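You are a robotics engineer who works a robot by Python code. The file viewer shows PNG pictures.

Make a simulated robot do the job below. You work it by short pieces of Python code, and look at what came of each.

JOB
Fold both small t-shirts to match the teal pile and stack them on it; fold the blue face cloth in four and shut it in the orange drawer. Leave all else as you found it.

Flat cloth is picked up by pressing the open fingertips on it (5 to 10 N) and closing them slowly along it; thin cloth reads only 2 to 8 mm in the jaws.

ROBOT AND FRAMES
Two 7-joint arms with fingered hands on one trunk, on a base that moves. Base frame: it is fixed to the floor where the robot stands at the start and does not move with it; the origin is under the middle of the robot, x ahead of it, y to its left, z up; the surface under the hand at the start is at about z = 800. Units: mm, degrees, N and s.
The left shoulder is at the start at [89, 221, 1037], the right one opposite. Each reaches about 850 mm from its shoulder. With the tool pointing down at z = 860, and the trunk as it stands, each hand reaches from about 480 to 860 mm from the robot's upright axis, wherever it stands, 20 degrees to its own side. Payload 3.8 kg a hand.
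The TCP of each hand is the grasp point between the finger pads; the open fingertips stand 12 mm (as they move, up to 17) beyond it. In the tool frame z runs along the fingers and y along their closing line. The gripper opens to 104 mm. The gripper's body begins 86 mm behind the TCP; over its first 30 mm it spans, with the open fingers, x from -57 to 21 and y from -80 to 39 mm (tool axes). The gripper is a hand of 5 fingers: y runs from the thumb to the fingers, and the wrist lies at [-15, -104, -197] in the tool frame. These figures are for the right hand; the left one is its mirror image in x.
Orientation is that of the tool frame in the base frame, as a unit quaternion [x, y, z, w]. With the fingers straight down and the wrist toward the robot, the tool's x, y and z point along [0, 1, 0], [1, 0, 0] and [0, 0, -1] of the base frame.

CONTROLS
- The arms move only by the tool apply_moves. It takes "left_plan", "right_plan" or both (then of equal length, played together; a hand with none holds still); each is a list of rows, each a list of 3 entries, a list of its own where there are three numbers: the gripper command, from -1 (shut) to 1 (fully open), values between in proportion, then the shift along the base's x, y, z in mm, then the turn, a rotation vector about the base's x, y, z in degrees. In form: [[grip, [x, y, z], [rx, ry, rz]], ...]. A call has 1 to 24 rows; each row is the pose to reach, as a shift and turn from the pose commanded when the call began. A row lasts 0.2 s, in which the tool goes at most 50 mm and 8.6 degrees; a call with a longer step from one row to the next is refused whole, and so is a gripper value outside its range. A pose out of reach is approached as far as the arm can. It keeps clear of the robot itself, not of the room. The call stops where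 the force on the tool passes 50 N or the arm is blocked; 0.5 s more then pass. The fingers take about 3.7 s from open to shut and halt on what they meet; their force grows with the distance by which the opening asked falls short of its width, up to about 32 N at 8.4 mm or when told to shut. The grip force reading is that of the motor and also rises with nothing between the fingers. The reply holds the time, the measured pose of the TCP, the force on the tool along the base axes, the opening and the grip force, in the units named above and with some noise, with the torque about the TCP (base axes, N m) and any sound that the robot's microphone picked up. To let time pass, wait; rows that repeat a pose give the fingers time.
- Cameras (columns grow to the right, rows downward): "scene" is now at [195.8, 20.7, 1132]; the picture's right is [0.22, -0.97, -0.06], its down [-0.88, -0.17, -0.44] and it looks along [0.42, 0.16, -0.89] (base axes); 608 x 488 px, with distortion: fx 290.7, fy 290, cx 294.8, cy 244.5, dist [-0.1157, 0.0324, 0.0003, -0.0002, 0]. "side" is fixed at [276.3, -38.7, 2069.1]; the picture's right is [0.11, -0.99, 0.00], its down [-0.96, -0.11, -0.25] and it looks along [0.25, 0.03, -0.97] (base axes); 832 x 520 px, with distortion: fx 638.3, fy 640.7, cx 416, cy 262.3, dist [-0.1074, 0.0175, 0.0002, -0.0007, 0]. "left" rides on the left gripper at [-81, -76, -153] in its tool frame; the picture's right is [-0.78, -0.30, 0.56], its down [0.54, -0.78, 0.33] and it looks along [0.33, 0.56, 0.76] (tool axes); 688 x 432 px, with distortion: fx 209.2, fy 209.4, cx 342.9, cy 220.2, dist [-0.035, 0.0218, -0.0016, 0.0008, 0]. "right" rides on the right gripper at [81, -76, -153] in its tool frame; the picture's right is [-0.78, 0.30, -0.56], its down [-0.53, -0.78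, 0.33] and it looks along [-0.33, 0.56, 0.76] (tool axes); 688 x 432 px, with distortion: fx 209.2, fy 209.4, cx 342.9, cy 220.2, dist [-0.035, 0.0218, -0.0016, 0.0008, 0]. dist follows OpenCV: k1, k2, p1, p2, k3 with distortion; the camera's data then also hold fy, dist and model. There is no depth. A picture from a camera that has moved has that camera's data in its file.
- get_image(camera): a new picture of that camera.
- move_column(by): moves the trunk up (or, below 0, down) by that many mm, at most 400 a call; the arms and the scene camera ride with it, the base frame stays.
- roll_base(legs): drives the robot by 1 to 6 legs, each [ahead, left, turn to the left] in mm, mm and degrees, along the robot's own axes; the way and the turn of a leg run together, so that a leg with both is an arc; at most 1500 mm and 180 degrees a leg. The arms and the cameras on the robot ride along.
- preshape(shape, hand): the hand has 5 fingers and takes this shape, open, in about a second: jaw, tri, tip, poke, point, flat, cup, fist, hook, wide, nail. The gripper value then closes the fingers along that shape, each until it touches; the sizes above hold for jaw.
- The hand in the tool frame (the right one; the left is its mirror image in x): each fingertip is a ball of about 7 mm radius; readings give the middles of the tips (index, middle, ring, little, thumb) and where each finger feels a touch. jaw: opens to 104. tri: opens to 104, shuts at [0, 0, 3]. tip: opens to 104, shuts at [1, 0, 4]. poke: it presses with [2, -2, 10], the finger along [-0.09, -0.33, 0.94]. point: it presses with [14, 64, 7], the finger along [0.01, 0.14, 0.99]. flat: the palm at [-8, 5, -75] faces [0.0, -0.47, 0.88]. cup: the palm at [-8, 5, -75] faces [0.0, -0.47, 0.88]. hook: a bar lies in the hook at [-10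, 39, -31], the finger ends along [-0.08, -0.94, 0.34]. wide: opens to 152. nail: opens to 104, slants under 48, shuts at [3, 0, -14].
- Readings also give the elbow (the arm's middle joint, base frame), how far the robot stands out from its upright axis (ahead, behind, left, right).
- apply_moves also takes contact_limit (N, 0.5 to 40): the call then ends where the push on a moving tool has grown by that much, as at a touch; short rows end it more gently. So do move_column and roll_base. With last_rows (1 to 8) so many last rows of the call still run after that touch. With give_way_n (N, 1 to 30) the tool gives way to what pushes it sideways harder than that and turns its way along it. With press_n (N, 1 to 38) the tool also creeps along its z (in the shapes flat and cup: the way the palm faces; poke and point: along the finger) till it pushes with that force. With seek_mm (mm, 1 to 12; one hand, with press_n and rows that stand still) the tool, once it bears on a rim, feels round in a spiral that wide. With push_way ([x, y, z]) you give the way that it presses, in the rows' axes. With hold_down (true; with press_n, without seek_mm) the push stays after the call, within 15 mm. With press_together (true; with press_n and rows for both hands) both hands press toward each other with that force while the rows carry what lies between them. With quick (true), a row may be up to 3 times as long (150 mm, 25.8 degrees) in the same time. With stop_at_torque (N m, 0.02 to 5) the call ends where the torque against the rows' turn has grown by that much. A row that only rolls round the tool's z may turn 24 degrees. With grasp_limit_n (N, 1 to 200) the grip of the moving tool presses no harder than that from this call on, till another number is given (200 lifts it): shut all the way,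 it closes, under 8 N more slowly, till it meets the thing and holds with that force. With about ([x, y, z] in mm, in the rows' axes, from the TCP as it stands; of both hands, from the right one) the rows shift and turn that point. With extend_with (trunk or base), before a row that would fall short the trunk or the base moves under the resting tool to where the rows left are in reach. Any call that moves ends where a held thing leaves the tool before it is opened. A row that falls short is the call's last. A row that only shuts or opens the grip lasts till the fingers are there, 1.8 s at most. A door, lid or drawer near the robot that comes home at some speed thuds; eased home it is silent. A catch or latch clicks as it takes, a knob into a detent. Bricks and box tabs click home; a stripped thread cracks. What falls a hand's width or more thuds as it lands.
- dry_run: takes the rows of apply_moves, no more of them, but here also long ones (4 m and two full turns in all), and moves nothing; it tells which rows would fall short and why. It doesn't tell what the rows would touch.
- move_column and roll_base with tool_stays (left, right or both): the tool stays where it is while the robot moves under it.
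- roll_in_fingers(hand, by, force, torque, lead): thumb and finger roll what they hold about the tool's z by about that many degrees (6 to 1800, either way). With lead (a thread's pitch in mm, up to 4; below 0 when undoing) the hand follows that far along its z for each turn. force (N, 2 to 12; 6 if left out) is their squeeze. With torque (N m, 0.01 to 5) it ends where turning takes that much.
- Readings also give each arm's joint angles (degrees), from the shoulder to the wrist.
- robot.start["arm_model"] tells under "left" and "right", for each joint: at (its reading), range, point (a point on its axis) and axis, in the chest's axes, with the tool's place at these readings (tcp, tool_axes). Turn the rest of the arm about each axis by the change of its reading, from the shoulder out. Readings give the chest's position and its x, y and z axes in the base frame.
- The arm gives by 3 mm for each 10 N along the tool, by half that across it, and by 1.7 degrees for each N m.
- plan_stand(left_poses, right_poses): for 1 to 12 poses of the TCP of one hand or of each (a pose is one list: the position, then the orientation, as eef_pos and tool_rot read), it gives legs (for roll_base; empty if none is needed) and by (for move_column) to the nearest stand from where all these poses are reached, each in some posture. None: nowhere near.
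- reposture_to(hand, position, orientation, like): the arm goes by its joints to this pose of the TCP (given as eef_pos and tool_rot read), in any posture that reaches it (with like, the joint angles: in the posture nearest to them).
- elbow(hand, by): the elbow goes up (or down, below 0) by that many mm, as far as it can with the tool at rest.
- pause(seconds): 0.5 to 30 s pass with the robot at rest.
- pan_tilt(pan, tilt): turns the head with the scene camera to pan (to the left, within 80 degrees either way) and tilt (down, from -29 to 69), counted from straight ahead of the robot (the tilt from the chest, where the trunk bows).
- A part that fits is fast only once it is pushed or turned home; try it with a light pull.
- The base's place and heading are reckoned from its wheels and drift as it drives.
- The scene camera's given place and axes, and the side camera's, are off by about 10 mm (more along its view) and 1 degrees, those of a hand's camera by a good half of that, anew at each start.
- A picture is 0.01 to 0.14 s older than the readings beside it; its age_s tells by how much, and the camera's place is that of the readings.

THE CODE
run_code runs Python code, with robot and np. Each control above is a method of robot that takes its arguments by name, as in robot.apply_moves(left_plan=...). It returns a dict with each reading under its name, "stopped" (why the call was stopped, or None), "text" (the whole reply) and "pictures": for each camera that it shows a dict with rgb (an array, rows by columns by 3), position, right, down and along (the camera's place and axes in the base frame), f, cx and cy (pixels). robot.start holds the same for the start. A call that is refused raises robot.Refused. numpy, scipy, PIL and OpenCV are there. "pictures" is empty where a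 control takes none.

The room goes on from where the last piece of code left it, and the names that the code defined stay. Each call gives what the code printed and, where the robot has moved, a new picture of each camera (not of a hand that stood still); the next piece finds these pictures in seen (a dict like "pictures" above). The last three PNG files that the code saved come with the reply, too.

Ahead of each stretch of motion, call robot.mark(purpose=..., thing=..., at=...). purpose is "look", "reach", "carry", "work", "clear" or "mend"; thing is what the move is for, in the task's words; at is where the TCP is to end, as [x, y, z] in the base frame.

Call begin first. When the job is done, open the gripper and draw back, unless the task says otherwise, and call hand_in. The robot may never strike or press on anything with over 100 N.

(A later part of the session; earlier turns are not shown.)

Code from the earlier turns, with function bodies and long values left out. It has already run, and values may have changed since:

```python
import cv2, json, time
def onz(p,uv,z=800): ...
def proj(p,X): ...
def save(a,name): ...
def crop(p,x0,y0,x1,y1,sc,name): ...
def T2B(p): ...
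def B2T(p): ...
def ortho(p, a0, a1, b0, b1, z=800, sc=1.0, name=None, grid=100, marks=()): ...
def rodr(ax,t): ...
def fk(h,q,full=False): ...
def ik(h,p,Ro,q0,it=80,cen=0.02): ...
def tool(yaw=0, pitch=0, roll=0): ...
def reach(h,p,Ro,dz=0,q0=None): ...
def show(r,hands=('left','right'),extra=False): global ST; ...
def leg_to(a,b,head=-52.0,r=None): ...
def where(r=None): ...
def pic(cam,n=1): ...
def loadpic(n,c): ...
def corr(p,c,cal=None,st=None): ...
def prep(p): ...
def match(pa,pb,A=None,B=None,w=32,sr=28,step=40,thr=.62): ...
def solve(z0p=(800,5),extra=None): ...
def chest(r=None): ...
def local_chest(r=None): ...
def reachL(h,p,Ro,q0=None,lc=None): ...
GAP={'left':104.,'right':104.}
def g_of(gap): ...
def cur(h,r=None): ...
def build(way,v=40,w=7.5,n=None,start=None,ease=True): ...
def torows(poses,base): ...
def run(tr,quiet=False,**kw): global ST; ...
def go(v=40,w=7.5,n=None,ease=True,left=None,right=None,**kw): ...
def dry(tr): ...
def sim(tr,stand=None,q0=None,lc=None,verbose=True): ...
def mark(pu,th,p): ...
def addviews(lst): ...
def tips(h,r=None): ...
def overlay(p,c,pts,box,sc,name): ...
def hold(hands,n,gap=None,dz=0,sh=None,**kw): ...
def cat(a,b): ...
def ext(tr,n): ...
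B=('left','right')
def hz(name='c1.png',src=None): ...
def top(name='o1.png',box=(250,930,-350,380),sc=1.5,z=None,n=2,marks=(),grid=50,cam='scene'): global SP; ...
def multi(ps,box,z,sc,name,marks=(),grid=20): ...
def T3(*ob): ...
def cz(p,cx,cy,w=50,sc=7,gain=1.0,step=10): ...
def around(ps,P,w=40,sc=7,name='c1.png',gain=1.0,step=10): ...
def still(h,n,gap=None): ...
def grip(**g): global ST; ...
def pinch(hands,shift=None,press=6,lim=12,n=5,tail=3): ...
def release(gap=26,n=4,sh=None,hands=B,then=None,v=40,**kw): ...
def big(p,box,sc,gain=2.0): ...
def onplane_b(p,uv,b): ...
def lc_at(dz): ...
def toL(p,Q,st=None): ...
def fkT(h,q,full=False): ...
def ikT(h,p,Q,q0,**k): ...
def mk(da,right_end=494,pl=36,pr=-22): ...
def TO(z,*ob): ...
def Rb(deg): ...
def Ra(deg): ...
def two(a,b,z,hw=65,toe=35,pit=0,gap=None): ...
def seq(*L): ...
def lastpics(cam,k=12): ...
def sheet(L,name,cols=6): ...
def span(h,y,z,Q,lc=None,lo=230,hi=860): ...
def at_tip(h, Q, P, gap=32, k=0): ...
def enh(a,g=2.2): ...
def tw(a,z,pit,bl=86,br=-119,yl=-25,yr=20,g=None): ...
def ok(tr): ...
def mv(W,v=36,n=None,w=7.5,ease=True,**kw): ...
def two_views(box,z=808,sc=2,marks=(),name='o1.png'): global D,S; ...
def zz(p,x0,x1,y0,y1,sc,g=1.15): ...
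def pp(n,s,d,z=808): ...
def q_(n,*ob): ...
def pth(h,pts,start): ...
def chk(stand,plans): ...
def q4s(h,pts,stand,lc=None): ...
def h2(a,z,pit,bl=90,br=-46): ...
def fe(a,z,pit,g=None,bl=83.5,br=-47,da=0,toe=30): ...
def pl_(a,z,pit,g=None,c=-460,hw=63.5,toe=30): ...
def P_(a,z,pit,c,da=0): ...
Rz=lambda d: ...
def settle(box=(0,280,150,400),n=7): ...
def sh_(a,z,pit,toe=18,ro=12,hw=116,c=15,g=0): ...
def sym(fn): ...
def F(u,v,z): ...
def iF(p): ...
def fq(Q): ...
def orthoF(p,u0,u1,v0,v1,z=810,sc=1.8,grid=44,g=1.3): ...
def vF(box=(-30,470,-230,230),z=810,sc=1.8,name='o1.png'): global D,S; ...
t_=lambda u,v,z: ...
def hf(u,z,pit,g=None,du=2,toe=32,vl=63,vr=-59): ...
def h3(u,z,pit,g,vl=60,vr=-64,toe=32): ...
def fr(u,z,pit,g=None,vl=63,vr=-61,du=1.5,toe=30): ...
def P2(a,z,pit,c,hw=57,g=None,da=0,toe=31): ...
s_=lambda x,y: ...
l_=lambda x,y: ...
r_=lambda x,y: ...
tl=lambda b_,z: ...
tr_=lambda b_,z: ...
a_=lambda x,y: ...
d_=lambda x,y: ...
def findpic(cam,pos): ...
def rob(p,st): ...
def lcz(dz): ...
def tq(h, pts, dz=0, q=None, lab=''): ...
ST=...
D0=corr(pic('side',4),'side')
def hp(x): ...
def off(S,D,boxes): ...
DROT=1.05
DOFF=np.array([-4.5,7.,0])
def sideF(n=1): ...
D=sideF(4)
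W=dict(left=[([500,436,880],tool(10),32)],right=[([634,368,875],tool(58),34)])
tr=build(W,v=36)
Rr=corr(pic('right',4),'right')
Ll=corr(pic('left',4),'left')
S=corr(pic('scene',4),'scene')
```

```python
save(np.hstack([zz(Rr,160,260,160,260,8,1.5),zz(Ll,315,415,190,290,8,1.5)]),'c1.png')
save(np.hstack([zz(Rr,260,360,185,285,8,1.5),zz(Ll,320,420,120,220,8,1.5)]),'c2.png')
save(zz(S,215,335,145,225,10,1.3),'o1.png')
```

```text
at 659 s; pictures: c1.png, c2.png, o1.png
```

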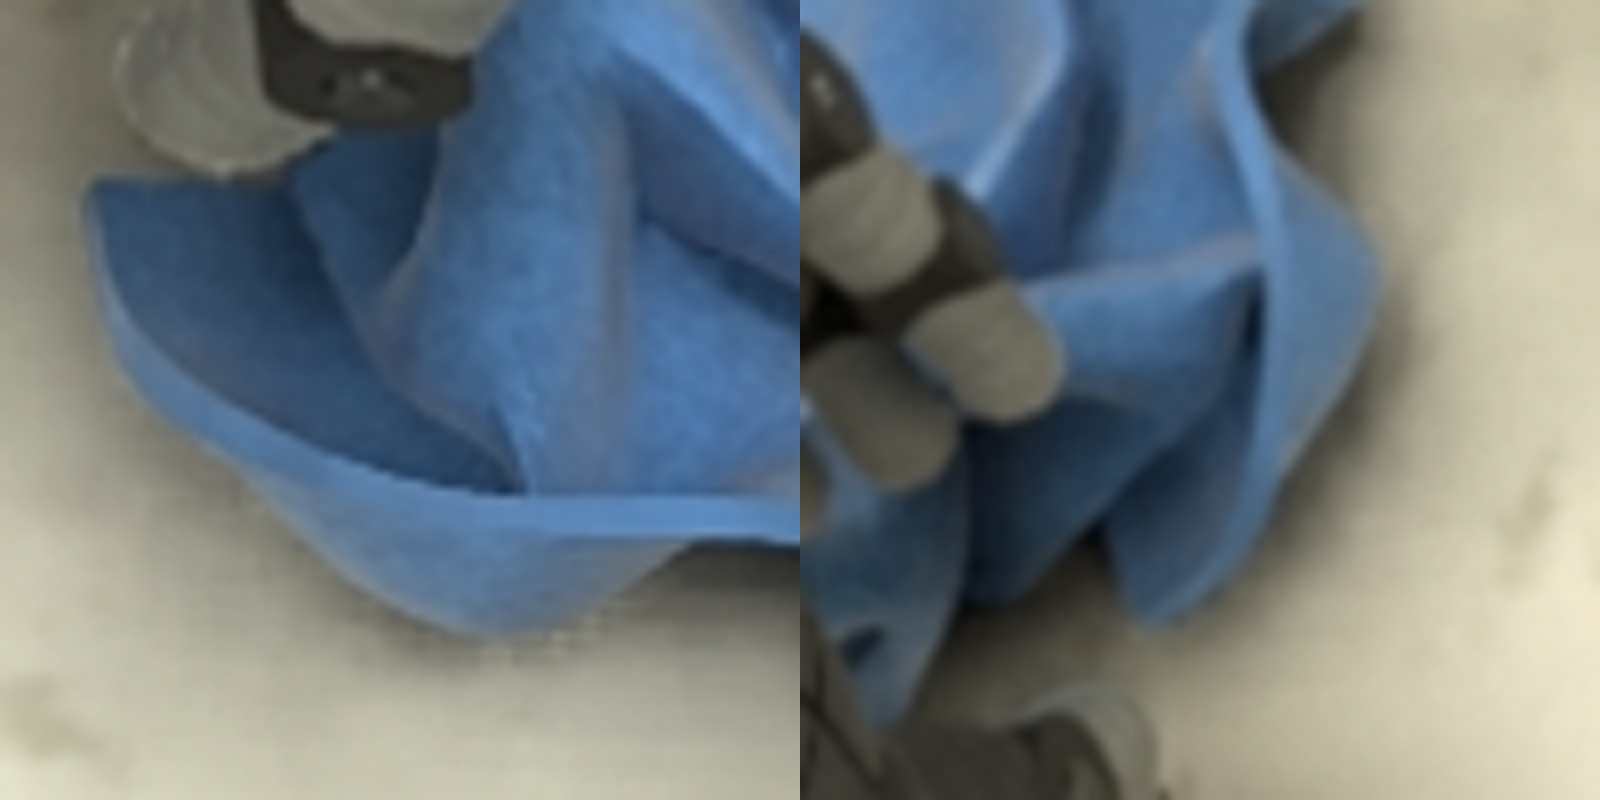

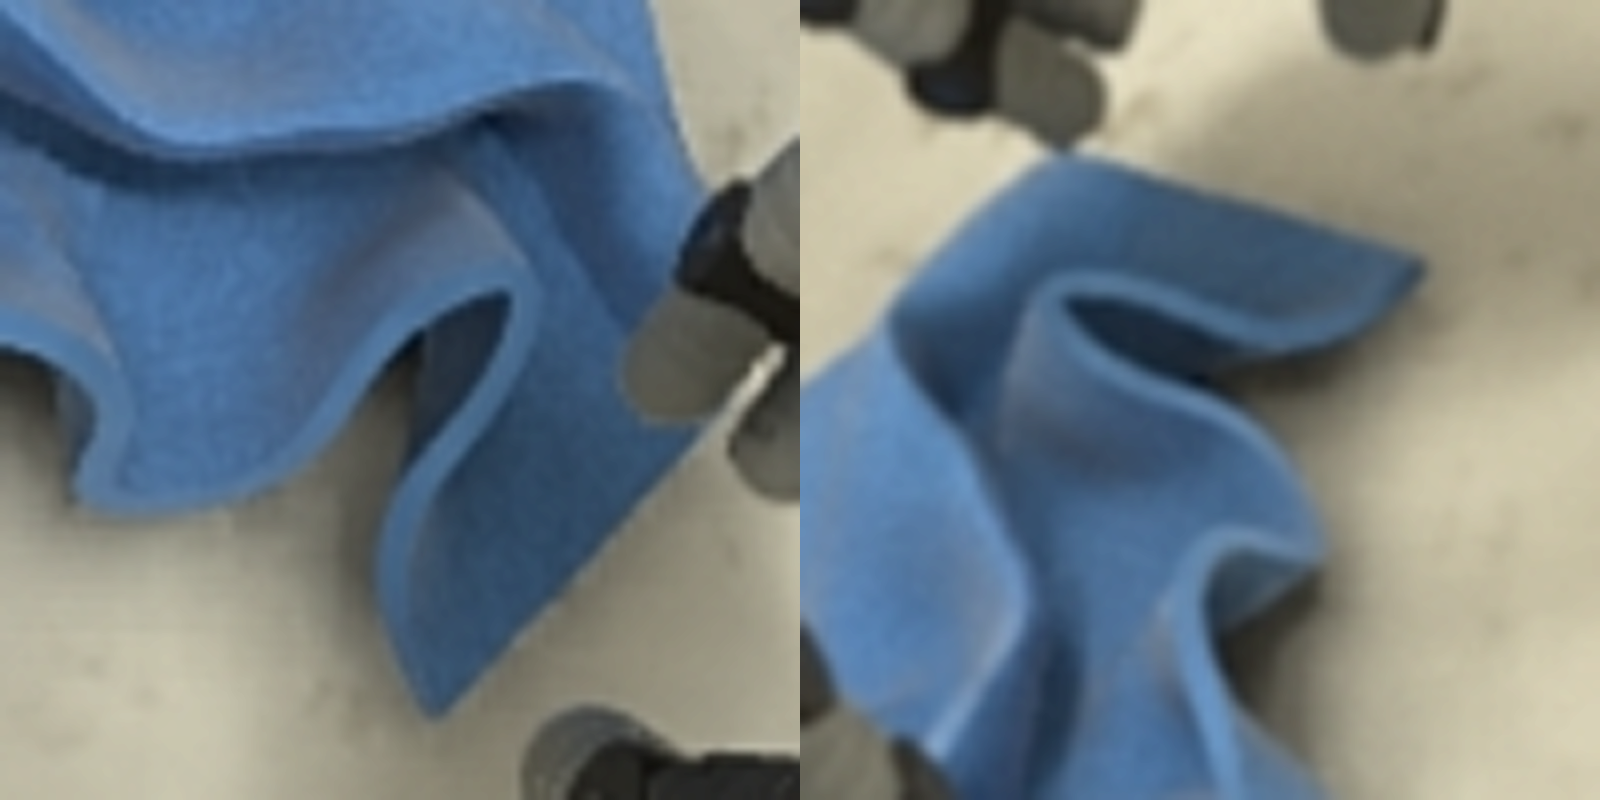

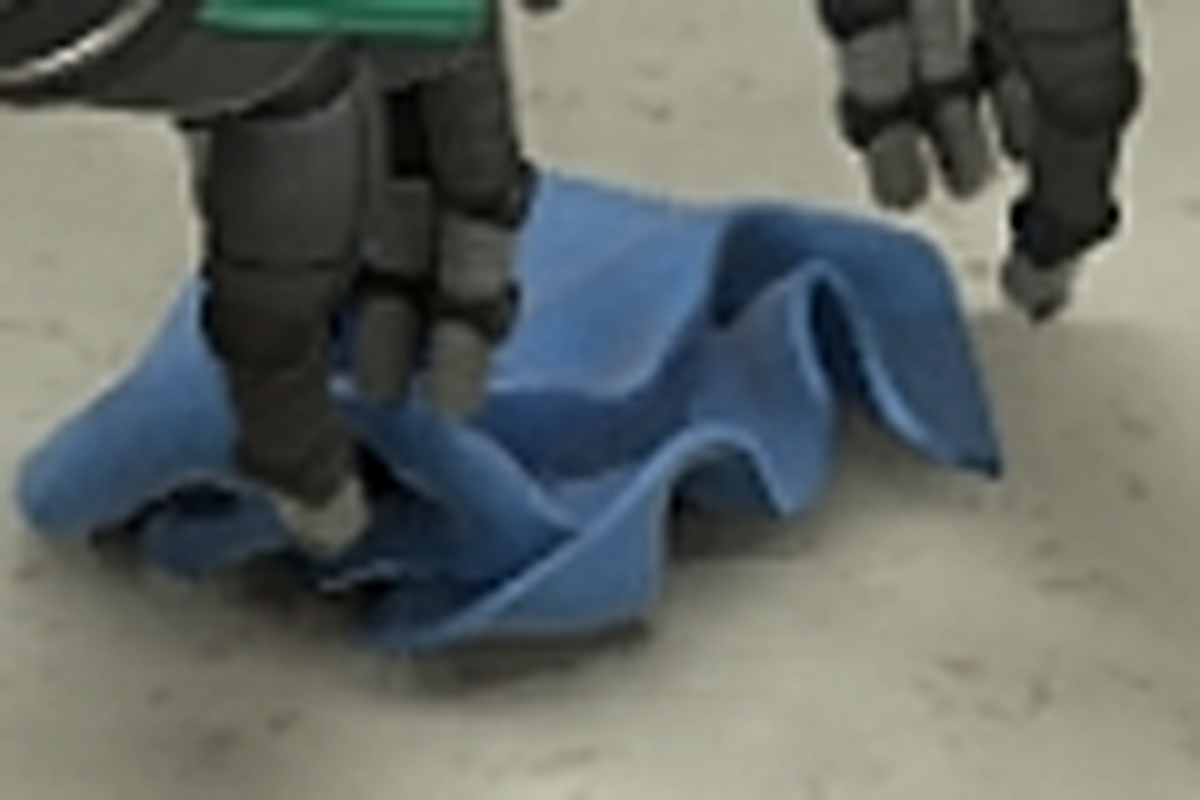

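```python
def pz(p,x0,y0,sc,x,y): return (p,((x+.5)/sc-.5+x0,(y+.5)/sc-.5+y0))
r1=lambda x,y:pz(Rr,160,160,8,x,y);l1=lambda x,y:pz(Ll,315,190,8,x-800,y)
r2=lambda x,y:pz(Rr,260,185,8,x,y);l2=lambda x,y:pz(Ll,320,120,8,x-800,y);s1=lambda x,y:pz(S,215,145,10,x,y)
def dd(a,b,z=808): return (D,proj(D,T2B([[a,b,z]]))[0])
q_('C3',r1(88,185),l1(1148,625),dd(508,453))
q_('C3 s',r1(88,185),s1(365,640),dd(508,453))
q_('junction',r1(285,185),l1(1105,535),dd(524,459))
q_('C2',r2(437,712),l2(1420,268),s1(997,470),dd(637,362))
q_('apex',r2(520,280),l2(1050,290),s1(815,265),dd(652,420))
q_('leg',r2(385,570),l2(1275,340),dd(629,385))
q_('ripple end',r1(520,490),l1(1260,255),dd(552,416))
q_('ripple rim',r1(385,370),l1(1215,390),dd(535,435))
q_('wall belly',r1(490,630),l1(1378,275),dd(548,402))
q_('wall mid',r1(230,430),l1(1255,520),dd(520,428))
q_('wall top',r1(520,510),l1(1275,270),dd(555,412))
for uv in((285,185),(335,290),(385,370),(450,425)):print(B2T(onz(*r1(*uv),z=816)))
print(tips('left'),tips('right'))
```

```text
C3 [508.3 453.2 811.2] [1.3, 0.4, 1.3]
C3 s [508.5 453.9 808.3] [1.8, 0.8, 1.1]
junction [525.9 460.  805.6] [0.8, 0.6, 1.3]
C2 [639.4 363.5 805. ] [1.3, 1.7, 1.8, 1.6]
apex [639.  413.6 845.2] [0.6, 1.2, 1.4, 0.4]
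leg [622.8 382.6 828.3] [2.8, 3.1, 0.9]
ripple end [547.7 413.6 829.4] [1.6, 0.7, 2.1]
ripple rim [536.2 433.1 814.5] [0.9, 2.2, 2.9]
wall belly [547.6 403.2 810.6] [0.9, 1.1, 1.7]
wall mid [521.3 430.8 804.7] [2.2, 4.0, 2.2]
wall top [548.9 412.2 825.4] [1.3, 2.8, 3.3]
[526.8 454.7 816. ]
[531.9 442.2 816. ]
[537.  432.8 816. ]
[543.5 426.6 816. ]
[[523.  434.2 876.1]
 [519.7 450.4 875.7]
 [518.3 468.6 878.9]
 [518.  482.3 892.4]
 [475.8 431.5 877.2]] [[642.  392.8 869.8]
 [655.7 384.2 870.8]
 [670.9 377.  873.7]
 [684.2 368.6 886.1]
 [621.3 349.3 871.2]]
at 659 s; pictures: none, as the robot has not moved
```

```python
g=32
def th(h,P,yaw,pit,g=g): Q=tool(yaw,pit);return (at_tip(h,Q,P,g,4),Q,g)
TL=np.array([518.5,446,0.]);TR=np.array([642.5,373.5,0.])
W=dict(left=[th('left',TL+[-4,0,845],0,32),th('left',TL+[0,0,819],0,35)],right=[th('right',TR+[0,-2,843],62,24),th('right',TR+[0,0,819],62,26)])
tr=build(W,v=24,w=7);sim(tr)
mark('reach','blue face cloth',W['left'][-1][0])
if ok(tr):
    r=run(tr)
    for h in B: print(h,tips(h)[[0,1,4]])
    Rr=corr(pic('right',3),'right');Ll=corr(pic('left',3),'left');S=corr(pic('scene',3),'scene')
    save(np.hstack([zz(Ll,290,410,210,330,6.6,1.4),zz(Rr,280,400,210,330,6.6,1.4)]),'c1.png')
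```

```text
left bad [] of 7 elbow min 940 margin 48 q [ 58.  40. -56.  90.  32. -22.  27.]
right bad [] of 7 elbow min 961 margin 30 q [ 70.  16. -54.  58.  53. -31.  -2.]
t 661.1 stopped None
left T [536.9 446.4 835.6] y [0.82, -0.0, 0.57] z [0.57, -0.0, -0.82] F [-0.6 -0.3 -0.9] gap 31.4 gf 0.2 q [58.1, 39.8, -56.2, 90.0, 33.0, -22.6, 26.4] elb [ 10.3 494.2 941.9]
right T [651.3 390.2 833.1] y [0.42, 0.79, 0.44] z [0.2, 0.39, -0.9] F [-1.1  0.4  0.3] gap 33.3 gf 0.0 q [64.6, 11.3, -40.4, 59.1, 46.4, -36.3, -9.3] elb [383.8 -39.9 938. ]
  | left joints allow a turn about the tool's z of: [10.0, -200.0]
  | right joints allow a turn about the tool's z of: [100.0, -40.0]
left [[557.9 440.2 845.6]
 [557.8 456.8 845. ]
 [518.6 446.  819.9]]
right [[656.2 412.8 839.4]
 [671.5 404.8 838.9]
 [641.4 372.2 820.1]]
at 661 s; pictures: scene, right, left, side, c1.png
```

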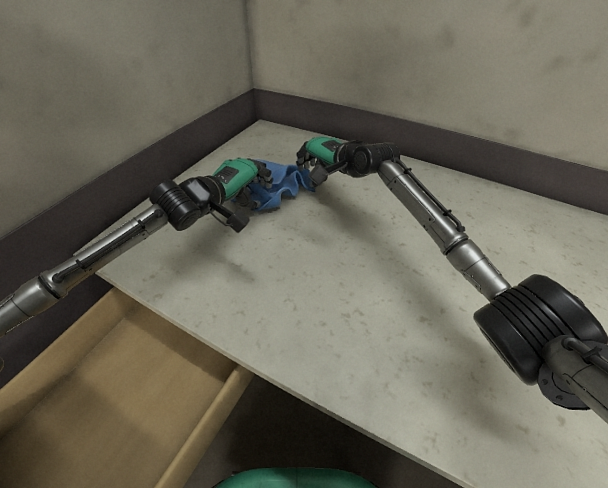

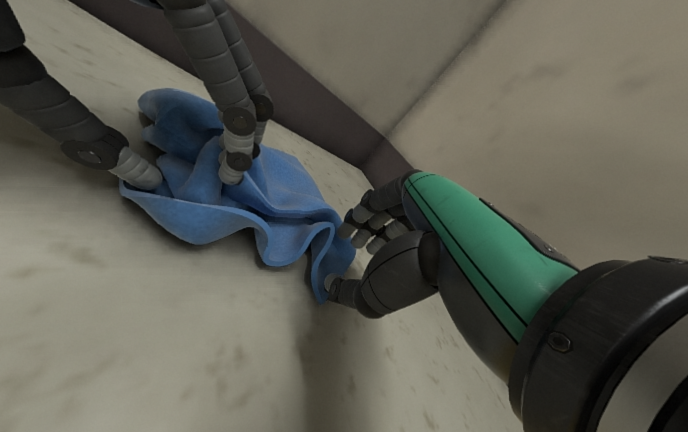

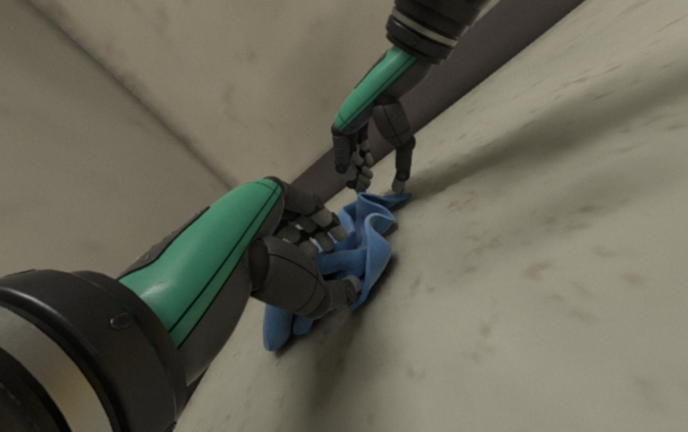

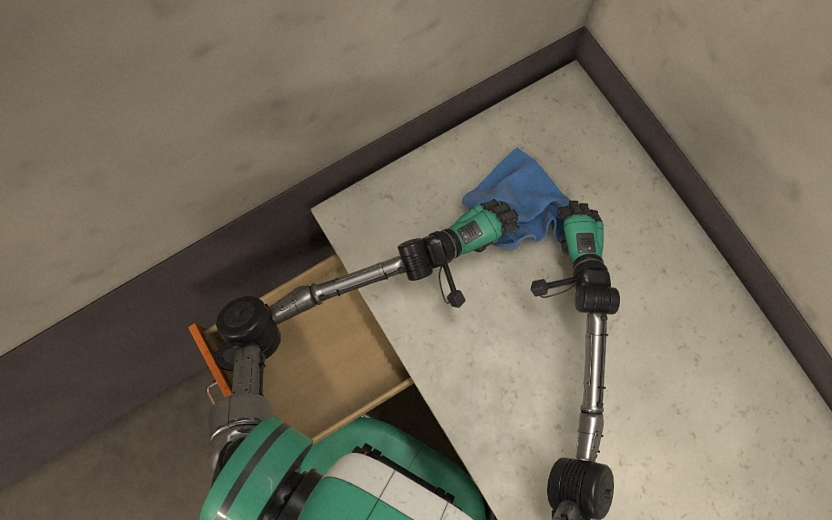

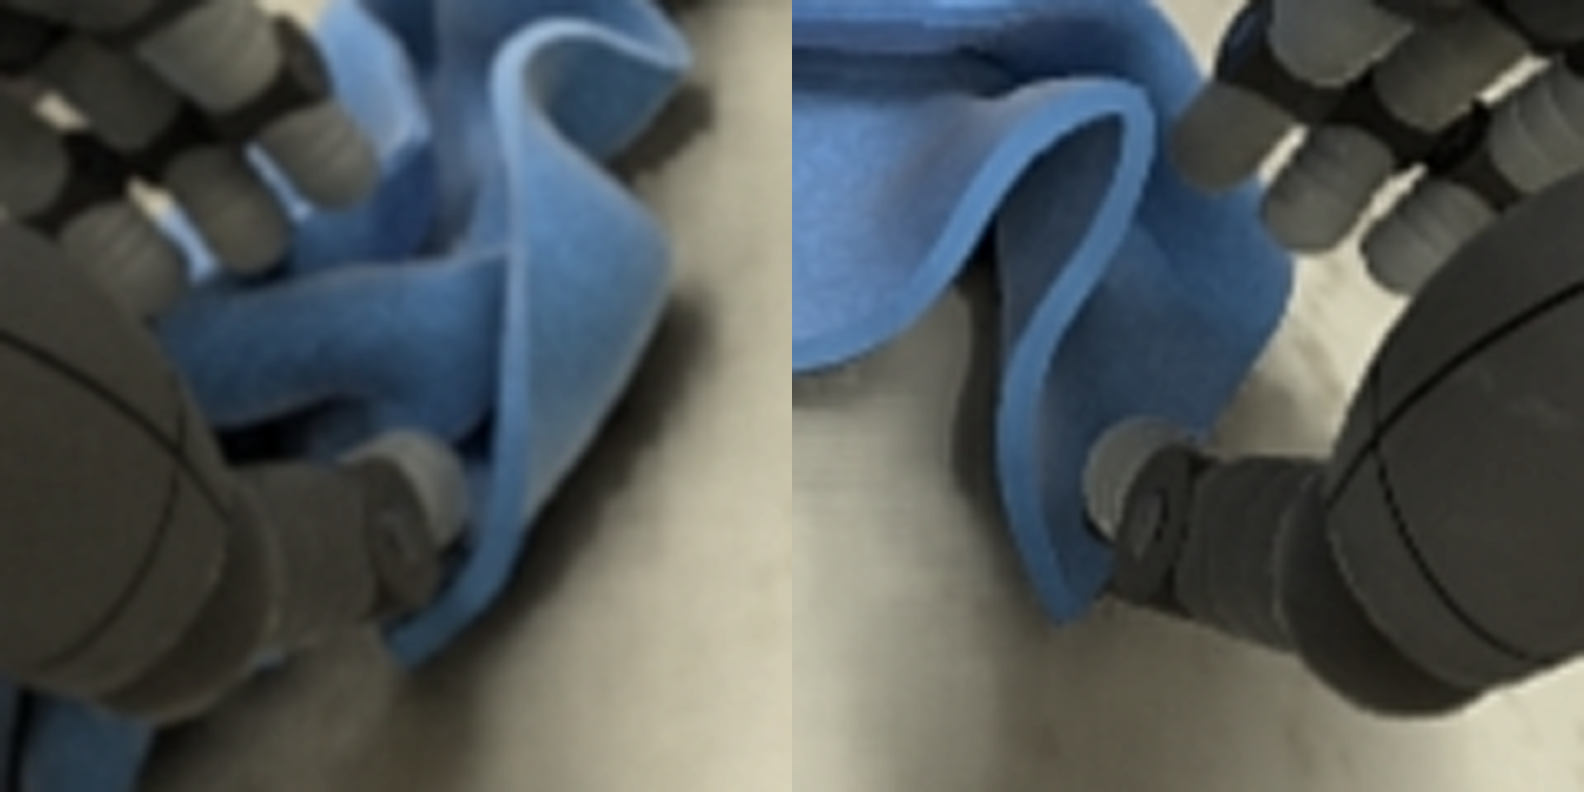

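```python
mark('work','blue face cloth',[492,446,822])
r=run(hold(B,4,dz=-3,sh=dict(right=[-1,2,0])),press_n=4,push_way=[0,0,-1])
if min(r[h+'_ft_force'][2] for h in B)<2.2: r=run(hold(B,3),press_n=4,push_way=[0,0,-1])
tl_,tr0=tips('left')[4],tips('right')[4];print(tl_,tr0)
if min(r[h+'_ft_force'][2] for h in B)>2.2 and not r['stopped']:
    W=dict(left=[th('left',tl_+[-46,-2,0],-4,28)],right=[th('right',tr0+[6,-38,0],64,20)])
    r=mv(W,n=7,press_n=3.5,push_way=[0,0,-1])
for h in B: print(h,tips(h)[[0,1,4]])
Rr=corr(pic('right',3),'right');Ll=corr(pic('left',3),'left');S=corr(pic('scene',3),'scene')
save(np.hstack([zz(Ll,290,410,210,330,6.6,1.4),zz(Rr,280,400,210,330,6.6,1.4)]),'c1.png')
```

```text
t 662.4 stopped None
left T [535.7 446.1 826.1] y [0.82, -0.0, 0.57] z [0.57, -0.0, -0.82] F [-2.  -0.2  3.2] gap 31.9 gf 0.0 q [57.2, 39.3, -56.1, 89.1, 32.2, -21.7, 26.4] elb [ 10.1 492.1 937.9]
right T [649.9 393.  823.9] y [0.42, 0.8, 0.43] z [0.2, 0.38, -0.9] F [-0.8  0.4  0.9] gap 33.3 gf 0.0 q [64.4, 10.5, -40.6, 57.4, 46.6, -35.0, -10.1] elb [381.8 -35.7 936.9]
  | left joints allow a turn about the tool's z of: [10.0, -200.0]
  | right joints allow a turn about the tool's z of: [90.0, -40.0]
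t 663.5 stopped None
left T [536.  445.8 826.1] y [0.82, -0.0, 0.57] z [0.57, -0.0, -0.82] F [-0.2 -0.1  3.6] gap 33.3 gf 0.1 q [57.1, 39.2, -56.0, 89.1, 32.1, -21.6, 26.4] elb [ 11.  491.4 937. ]
right T [650.4 392.2 822.9] y [0.42, 0.79, 0.43] z [0.2, 0.38, -0.9] F [-1.2  0.1  3.3] gap 31.4 gf 0.0 q [64.4, 10.5, -40.6, 57.2, 46.8, -34.9, -10.4] elb [381.8 -35.7 936.9]
  | left_mean force: [-0.23, 0.21, 3.04]
  | right_mean force: [-0.53, 1.01, 2.67]
  | left joints allow a turn about the tool's z of: [10.0, -200.0]
  | right joints allow a turn about the tool's z of: [90.0, -40.0]
[519.2 446.2 811.7] [641.2 374.5 810.2]
t 665.4 stopped None
left T [493.5 442.8 823.7] y [0.88, -0.06, 0.47] z [0.47, -0.03, -0.88] F [-0.4 -0.6 -0.1] gap 24.9 gf 1.6 q [61.3, 47.9, -62.0, 96.7, 44.6, -25.6, 21.2] elb [-16.2 515.2 966. ]
right T [656.4 356.8 821.8] y [0.41, 0.84, 0.35] z [0.15, 0.31, -0.94] F [-0.5  1.5  3.3] gap 32.8 gf 0.0 q [64.9, 14.8, -40.3, 60.1, 51.9, -42.6, -14.1] elb [391.4 -55.8 941. ]
  | left joints allow a turn about the tool's z of: [10.0, -210.0]
  | right joints allow a turn about the tool's z of: [100.0, -30.0]
left [[509.9 435.2 829.5]
 [513.6 452.7 828.7]
 [479.6 443.6 814. ]]
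right [[660.8 380.  825.9]
 [676.3 372.5 825.5]
 [646.9 337.2 810.5]]
at 666 s; pictures: scene, right, left, side, c1.png
```

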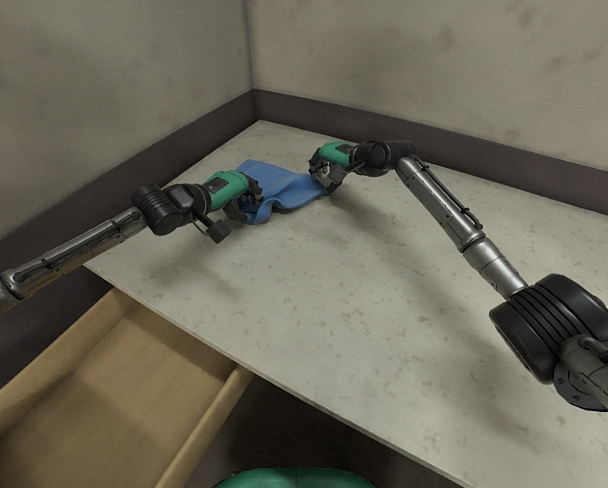

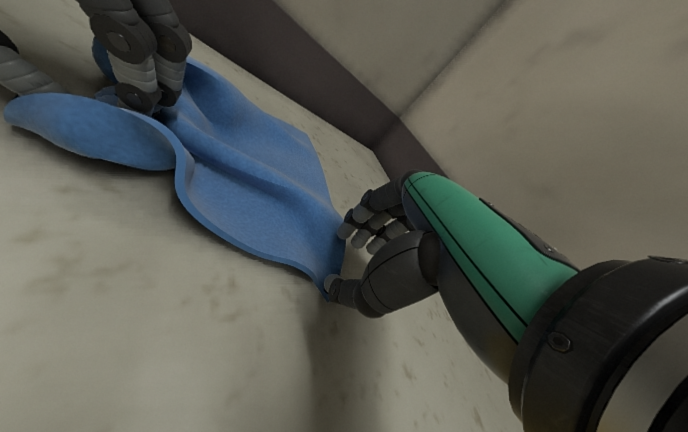

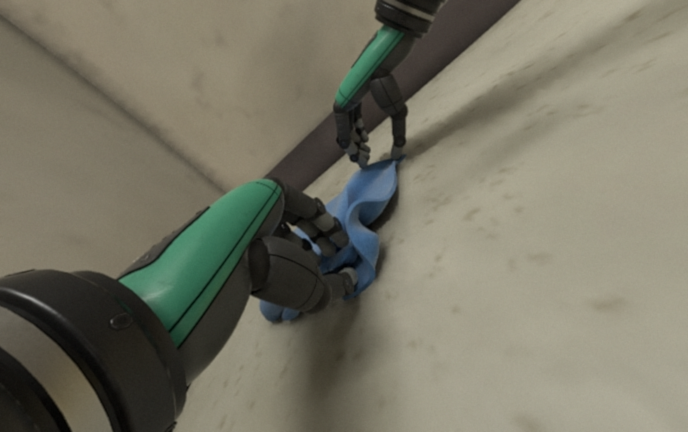

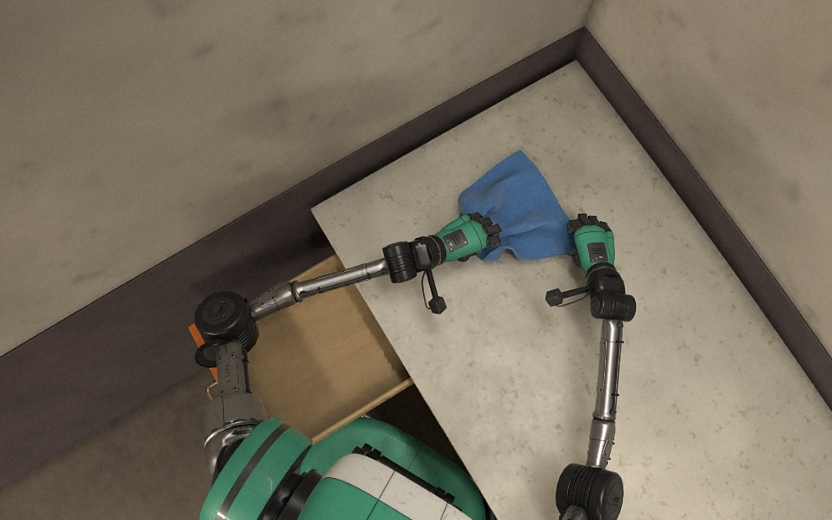

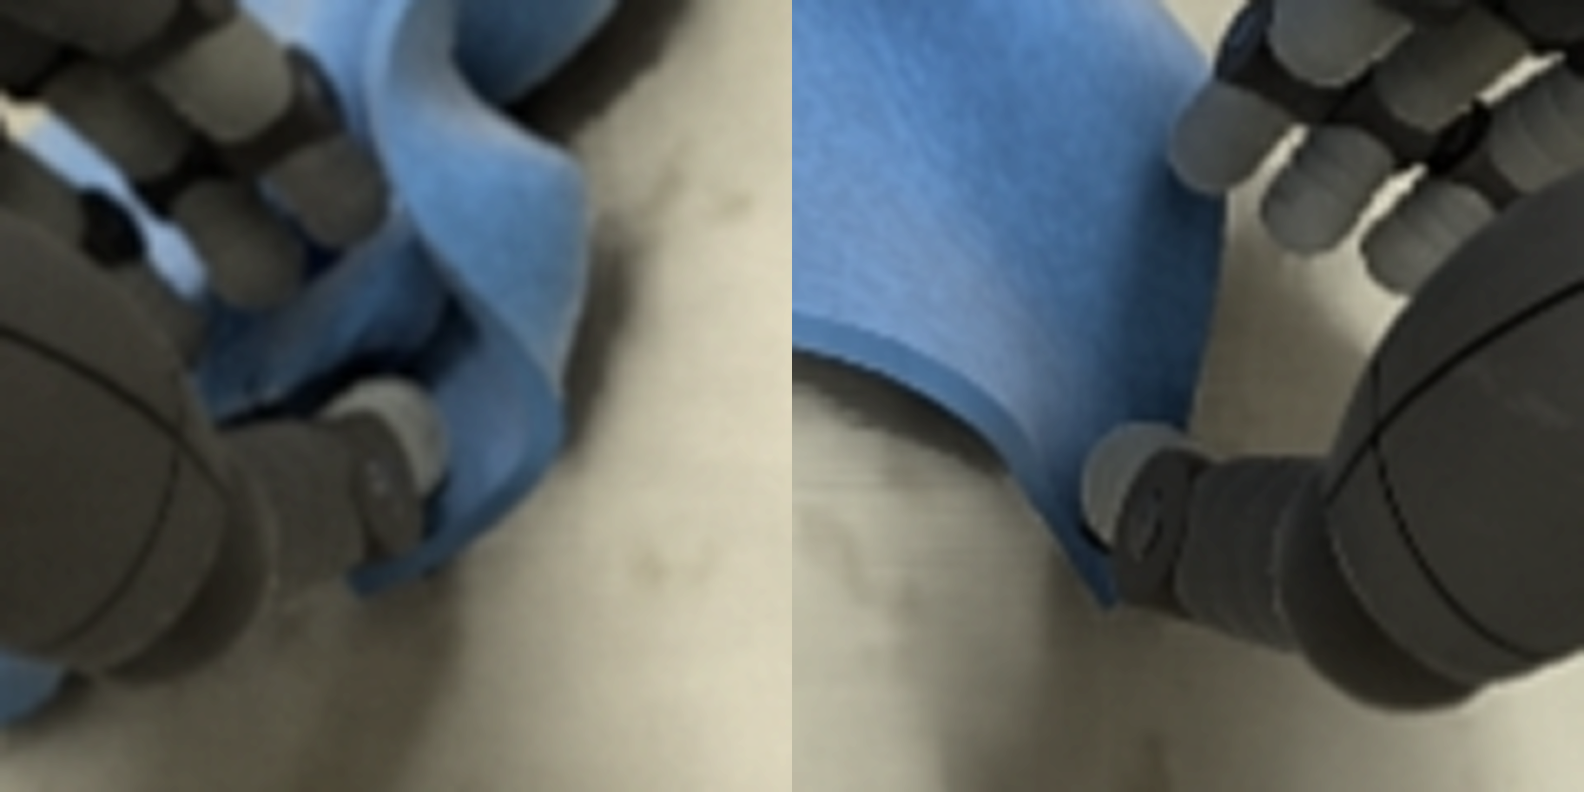

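```python
D=sideF(3)
save(np.hstack([zz(Rr,0,220,40,220,4.4,1.5),ortho(D,440,720,330,600,z=808,sc=2.83,grid=20)[:792]]),'c1.png')
save(zz(S,205,345,145,240,8,1.4),'c2.png')
print(ST['text'])
```

```text
t: 665.4
left_eef_pos: [652.8, -116.3, 823.7]
left_tool_rot: [0.927, 0.285, 0.074, 0.231]
left_ft_force: [-0.7, -0.1, -0.1]
left_ft_torque: [-0.09, -0.12, 0.08]
left_finger_gap: 24.9
left_finger_force: 1.6
left_shape: jaw
left_fingertips: [[-6.5, 17.6, 2.8], [11.2, 19.4, 4.7], [27.7, 15.9, -0.3], [42.6, 17.2, -11.4], [-0.2, -16.9, 2.0]]
left_joint angles: [61.3, 47.9, -62.0, 96.7, 44.6, -25.6, 21.2]
left_elbow: [396.0, 329.9, 966.0]
right_eef_pos: [685.3, -297.6, 821.8]
right_tool_rot: [0.619, 0.765, 0.137, 0.112]
right_ft_force: [0.9, 1.3, 3.3]
right_ft_torque: [-0.04, 0.1, -0.04]
right_finger_gap: 32.8
right_finger_force: 0.0
right_shape: jaw
right_fingertips: [[6.2, 22.8, 4.1], [-11.0, 22.7, 4.5], [-26.6, 23.3, -0.1], [-42.9, 25.6, -12.1], [0.0, -24.4, 3.0]]
right_joint angles: [64.9, 14.8, -40.3, 60.1, 51.9, -42.6, -14.1]
right_elbow: [197.0, -342.8, 941.0]
left joints allow a turn about the tool's z of: [10.0, -210.0]
right joints allow a turn about the tool's z of: [100.0, -30.0]
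trunk travel left (down, up): [-179.0, 278.0]
robot x, y, heading: [14.9, 35.2, -22.2]
stands out: [800.0, 390.0, 500.0, 360.0]
chest position: [40.4, 21.7, 1102.8]
chest axes: [[0.9063, -0.3716, -0.2014], [0.3793, 0.9253, -0.0001], [0.1864, -0.0763, 0.9795]]
head pan, tilt: [0.1, 35.9]
at 666 s; pictures: c1.png, c2.png
```

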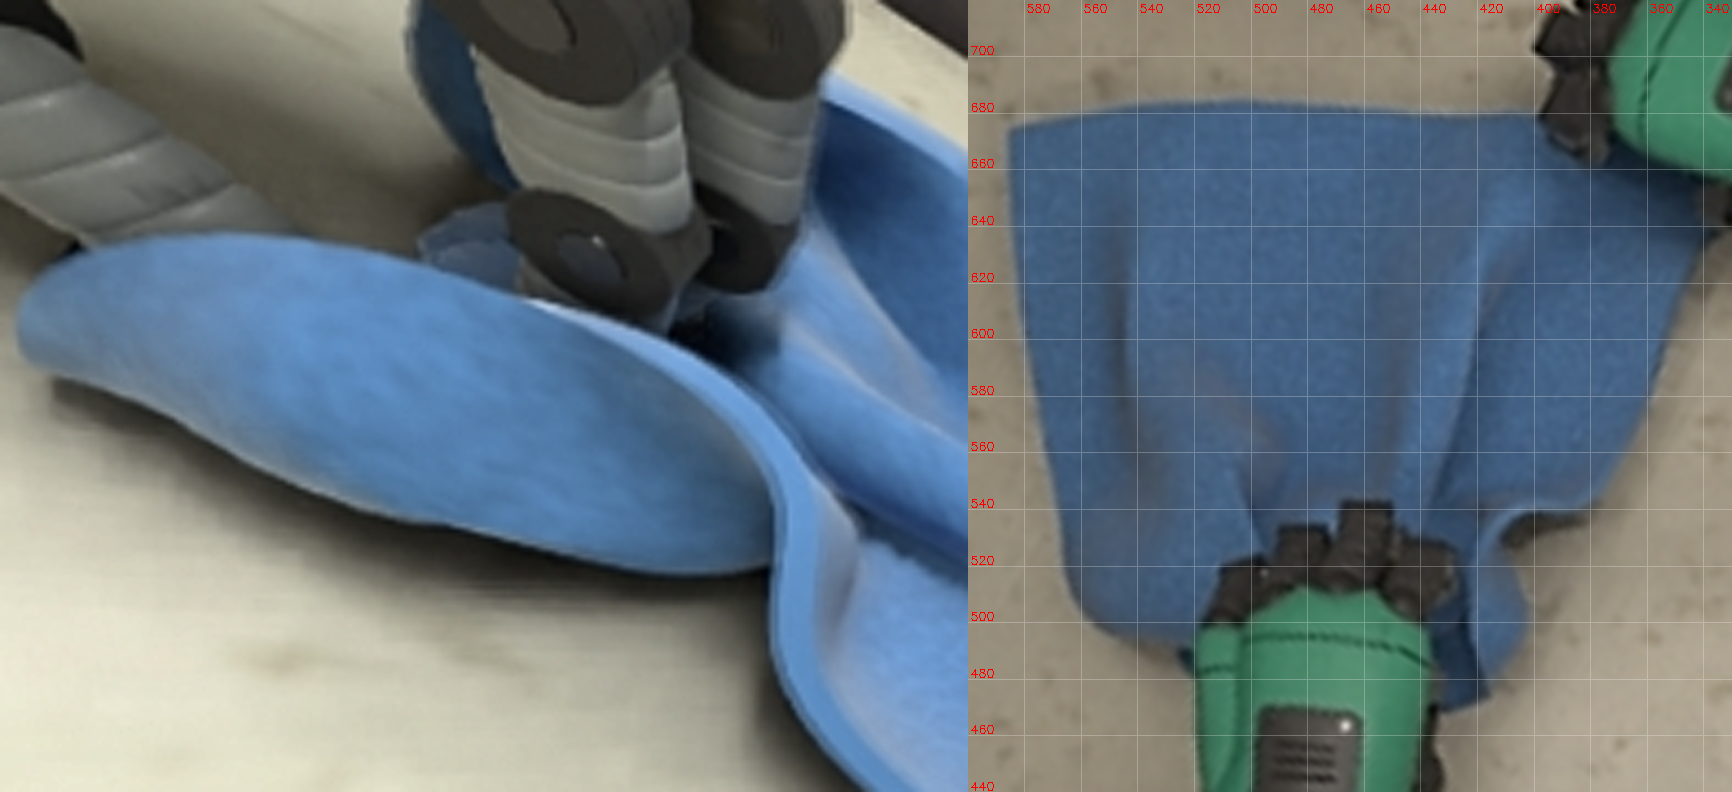

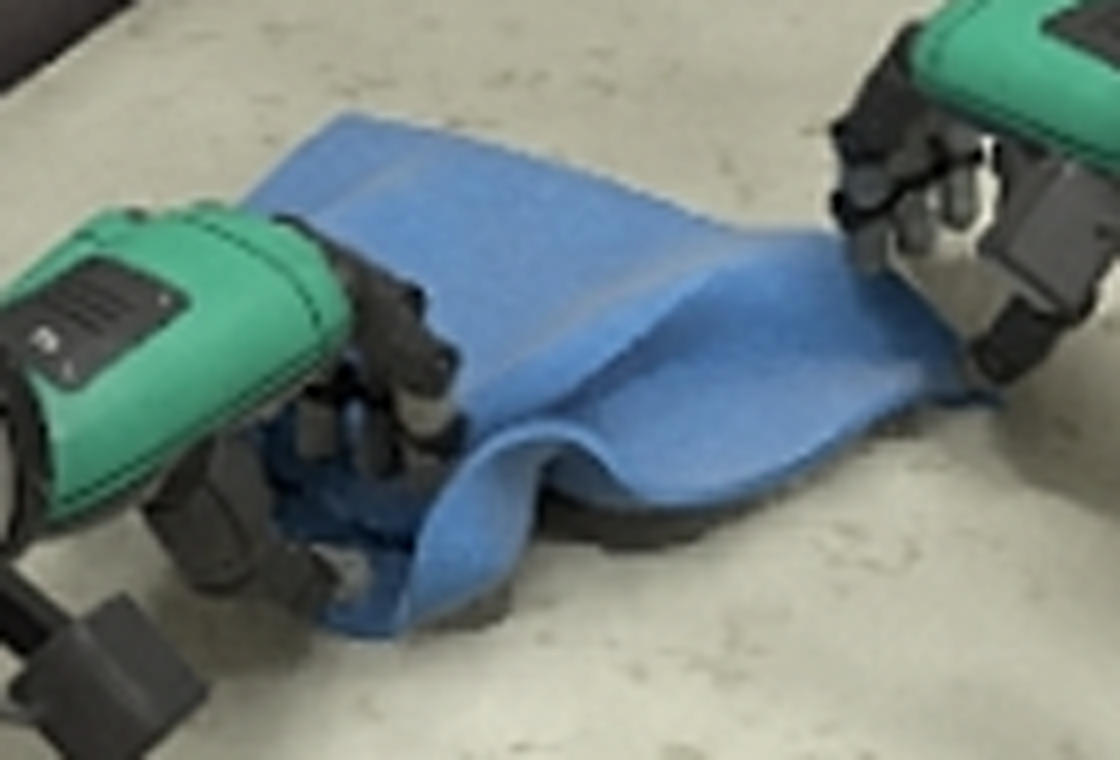

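```python
t0=tips('left')[4].copy();t0[2]=812.5
W=dict(left=[th('left',t0+[-3,-1,0],-4,41,48)]);tr1=build(W,n=4,ease=False)
W2=dict(left=[th('left',[426,422,812],-4,38,48)]);g0=GAP['left'];GAP['left']=48;tr2=build(W2,n=7,start={'left':tr1['left'][-1][:2]});GAP['left']=g0
tr=cat(tr1,tr2);sim(tr)
mark('work','blue face cloth',W2['left'][0][0])
if ok(tr): r=run(tr,press_n=3.5,push_way=[0,0,-1])
for h in B: print(h,tips(h)[[0,1,4]])
Rr=corr(pic('right',3),'right');Ll=corr(pic('left',3),'left');S=corr(pic('scene',3),'scene')
save(np.hstack([zz(Ll,280,420,190,330,5.6,1.4),zz(S,200,340,145,285,5.6,1.4)]),'c1.png')
```

```text
left bad [] of 11 elbow min 932 margin 34 q [ 40.  52. -46. 110.  27. -19.  30.]
t 668.7 stopped None
left T [449.4 420.1 832.2] y [0.78, -0.06, 0.62] z [0.62, -0.05, -0.79] F [-0.2  0.   2.3] gap 48.4 gf 0.1 q [39.9, 52.0, -45.7, 109.4, 27.9, -18.5, 28.8] elb [-77.6 499.7 932. ]
  | left joints allow a turn about the tool's z of: [10.0, -110.0]
left [[476.1 411.5 848.7]
 [477.4 429.4 848.3]
 [426.7 421.2 811.2]]
right [[660.7 379.2 825.1]
 [676.2 371.7 824.7]
 [647.  337.  809.5]]
at 669 s; pictures: scene, left, side, c1.png
```

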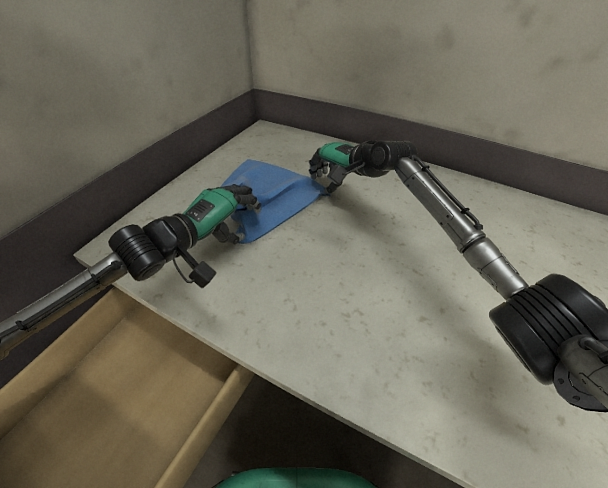

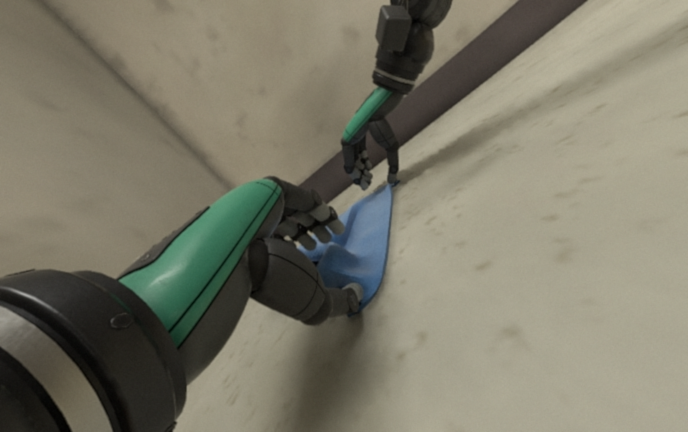

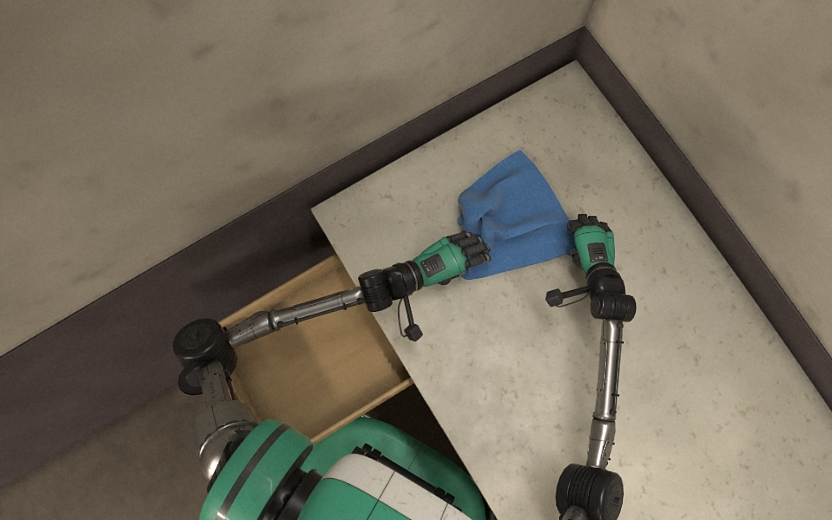

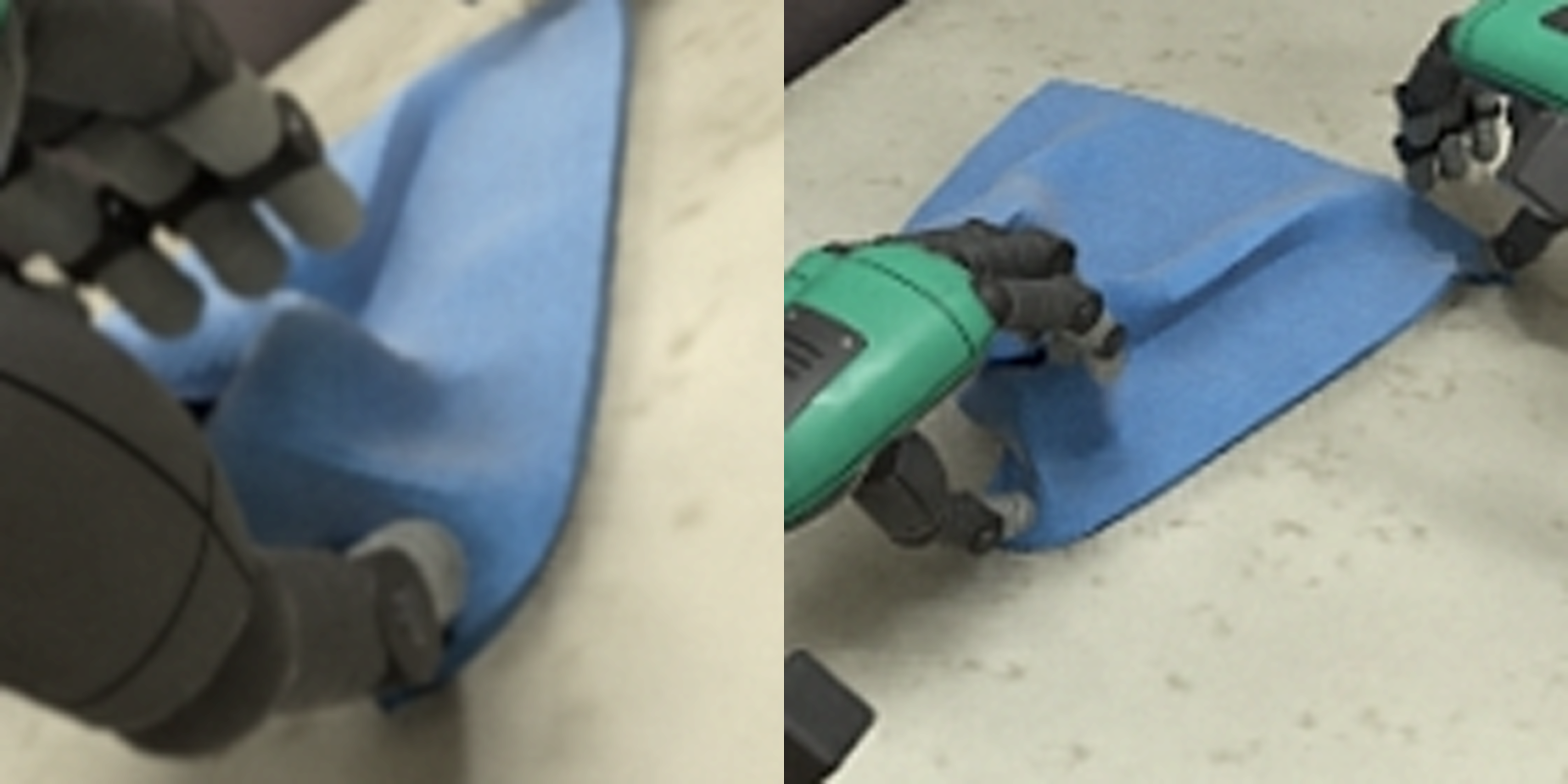

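```python
D=sideF(3)
mk_=[tips('left')[4],tips('right')[4]]
save(np.hstack([ortho(p,390,530,370,510,z=806,sc=4,grid=20,marks=mk_) for p in (S,Ll,D)]),'o1.png')
save(np.hstack([ortho(p,590,730,290,430,z=806,sc=4,grid=20,marks=mk_) for p in (S,Rr,D)]),'c2.png')
save(zz(Rr,0,400,40,330,3.5,1.4),'c1.png')
```

```text
at 669 s; pictures: o1.png, c2.png, c1.png
```

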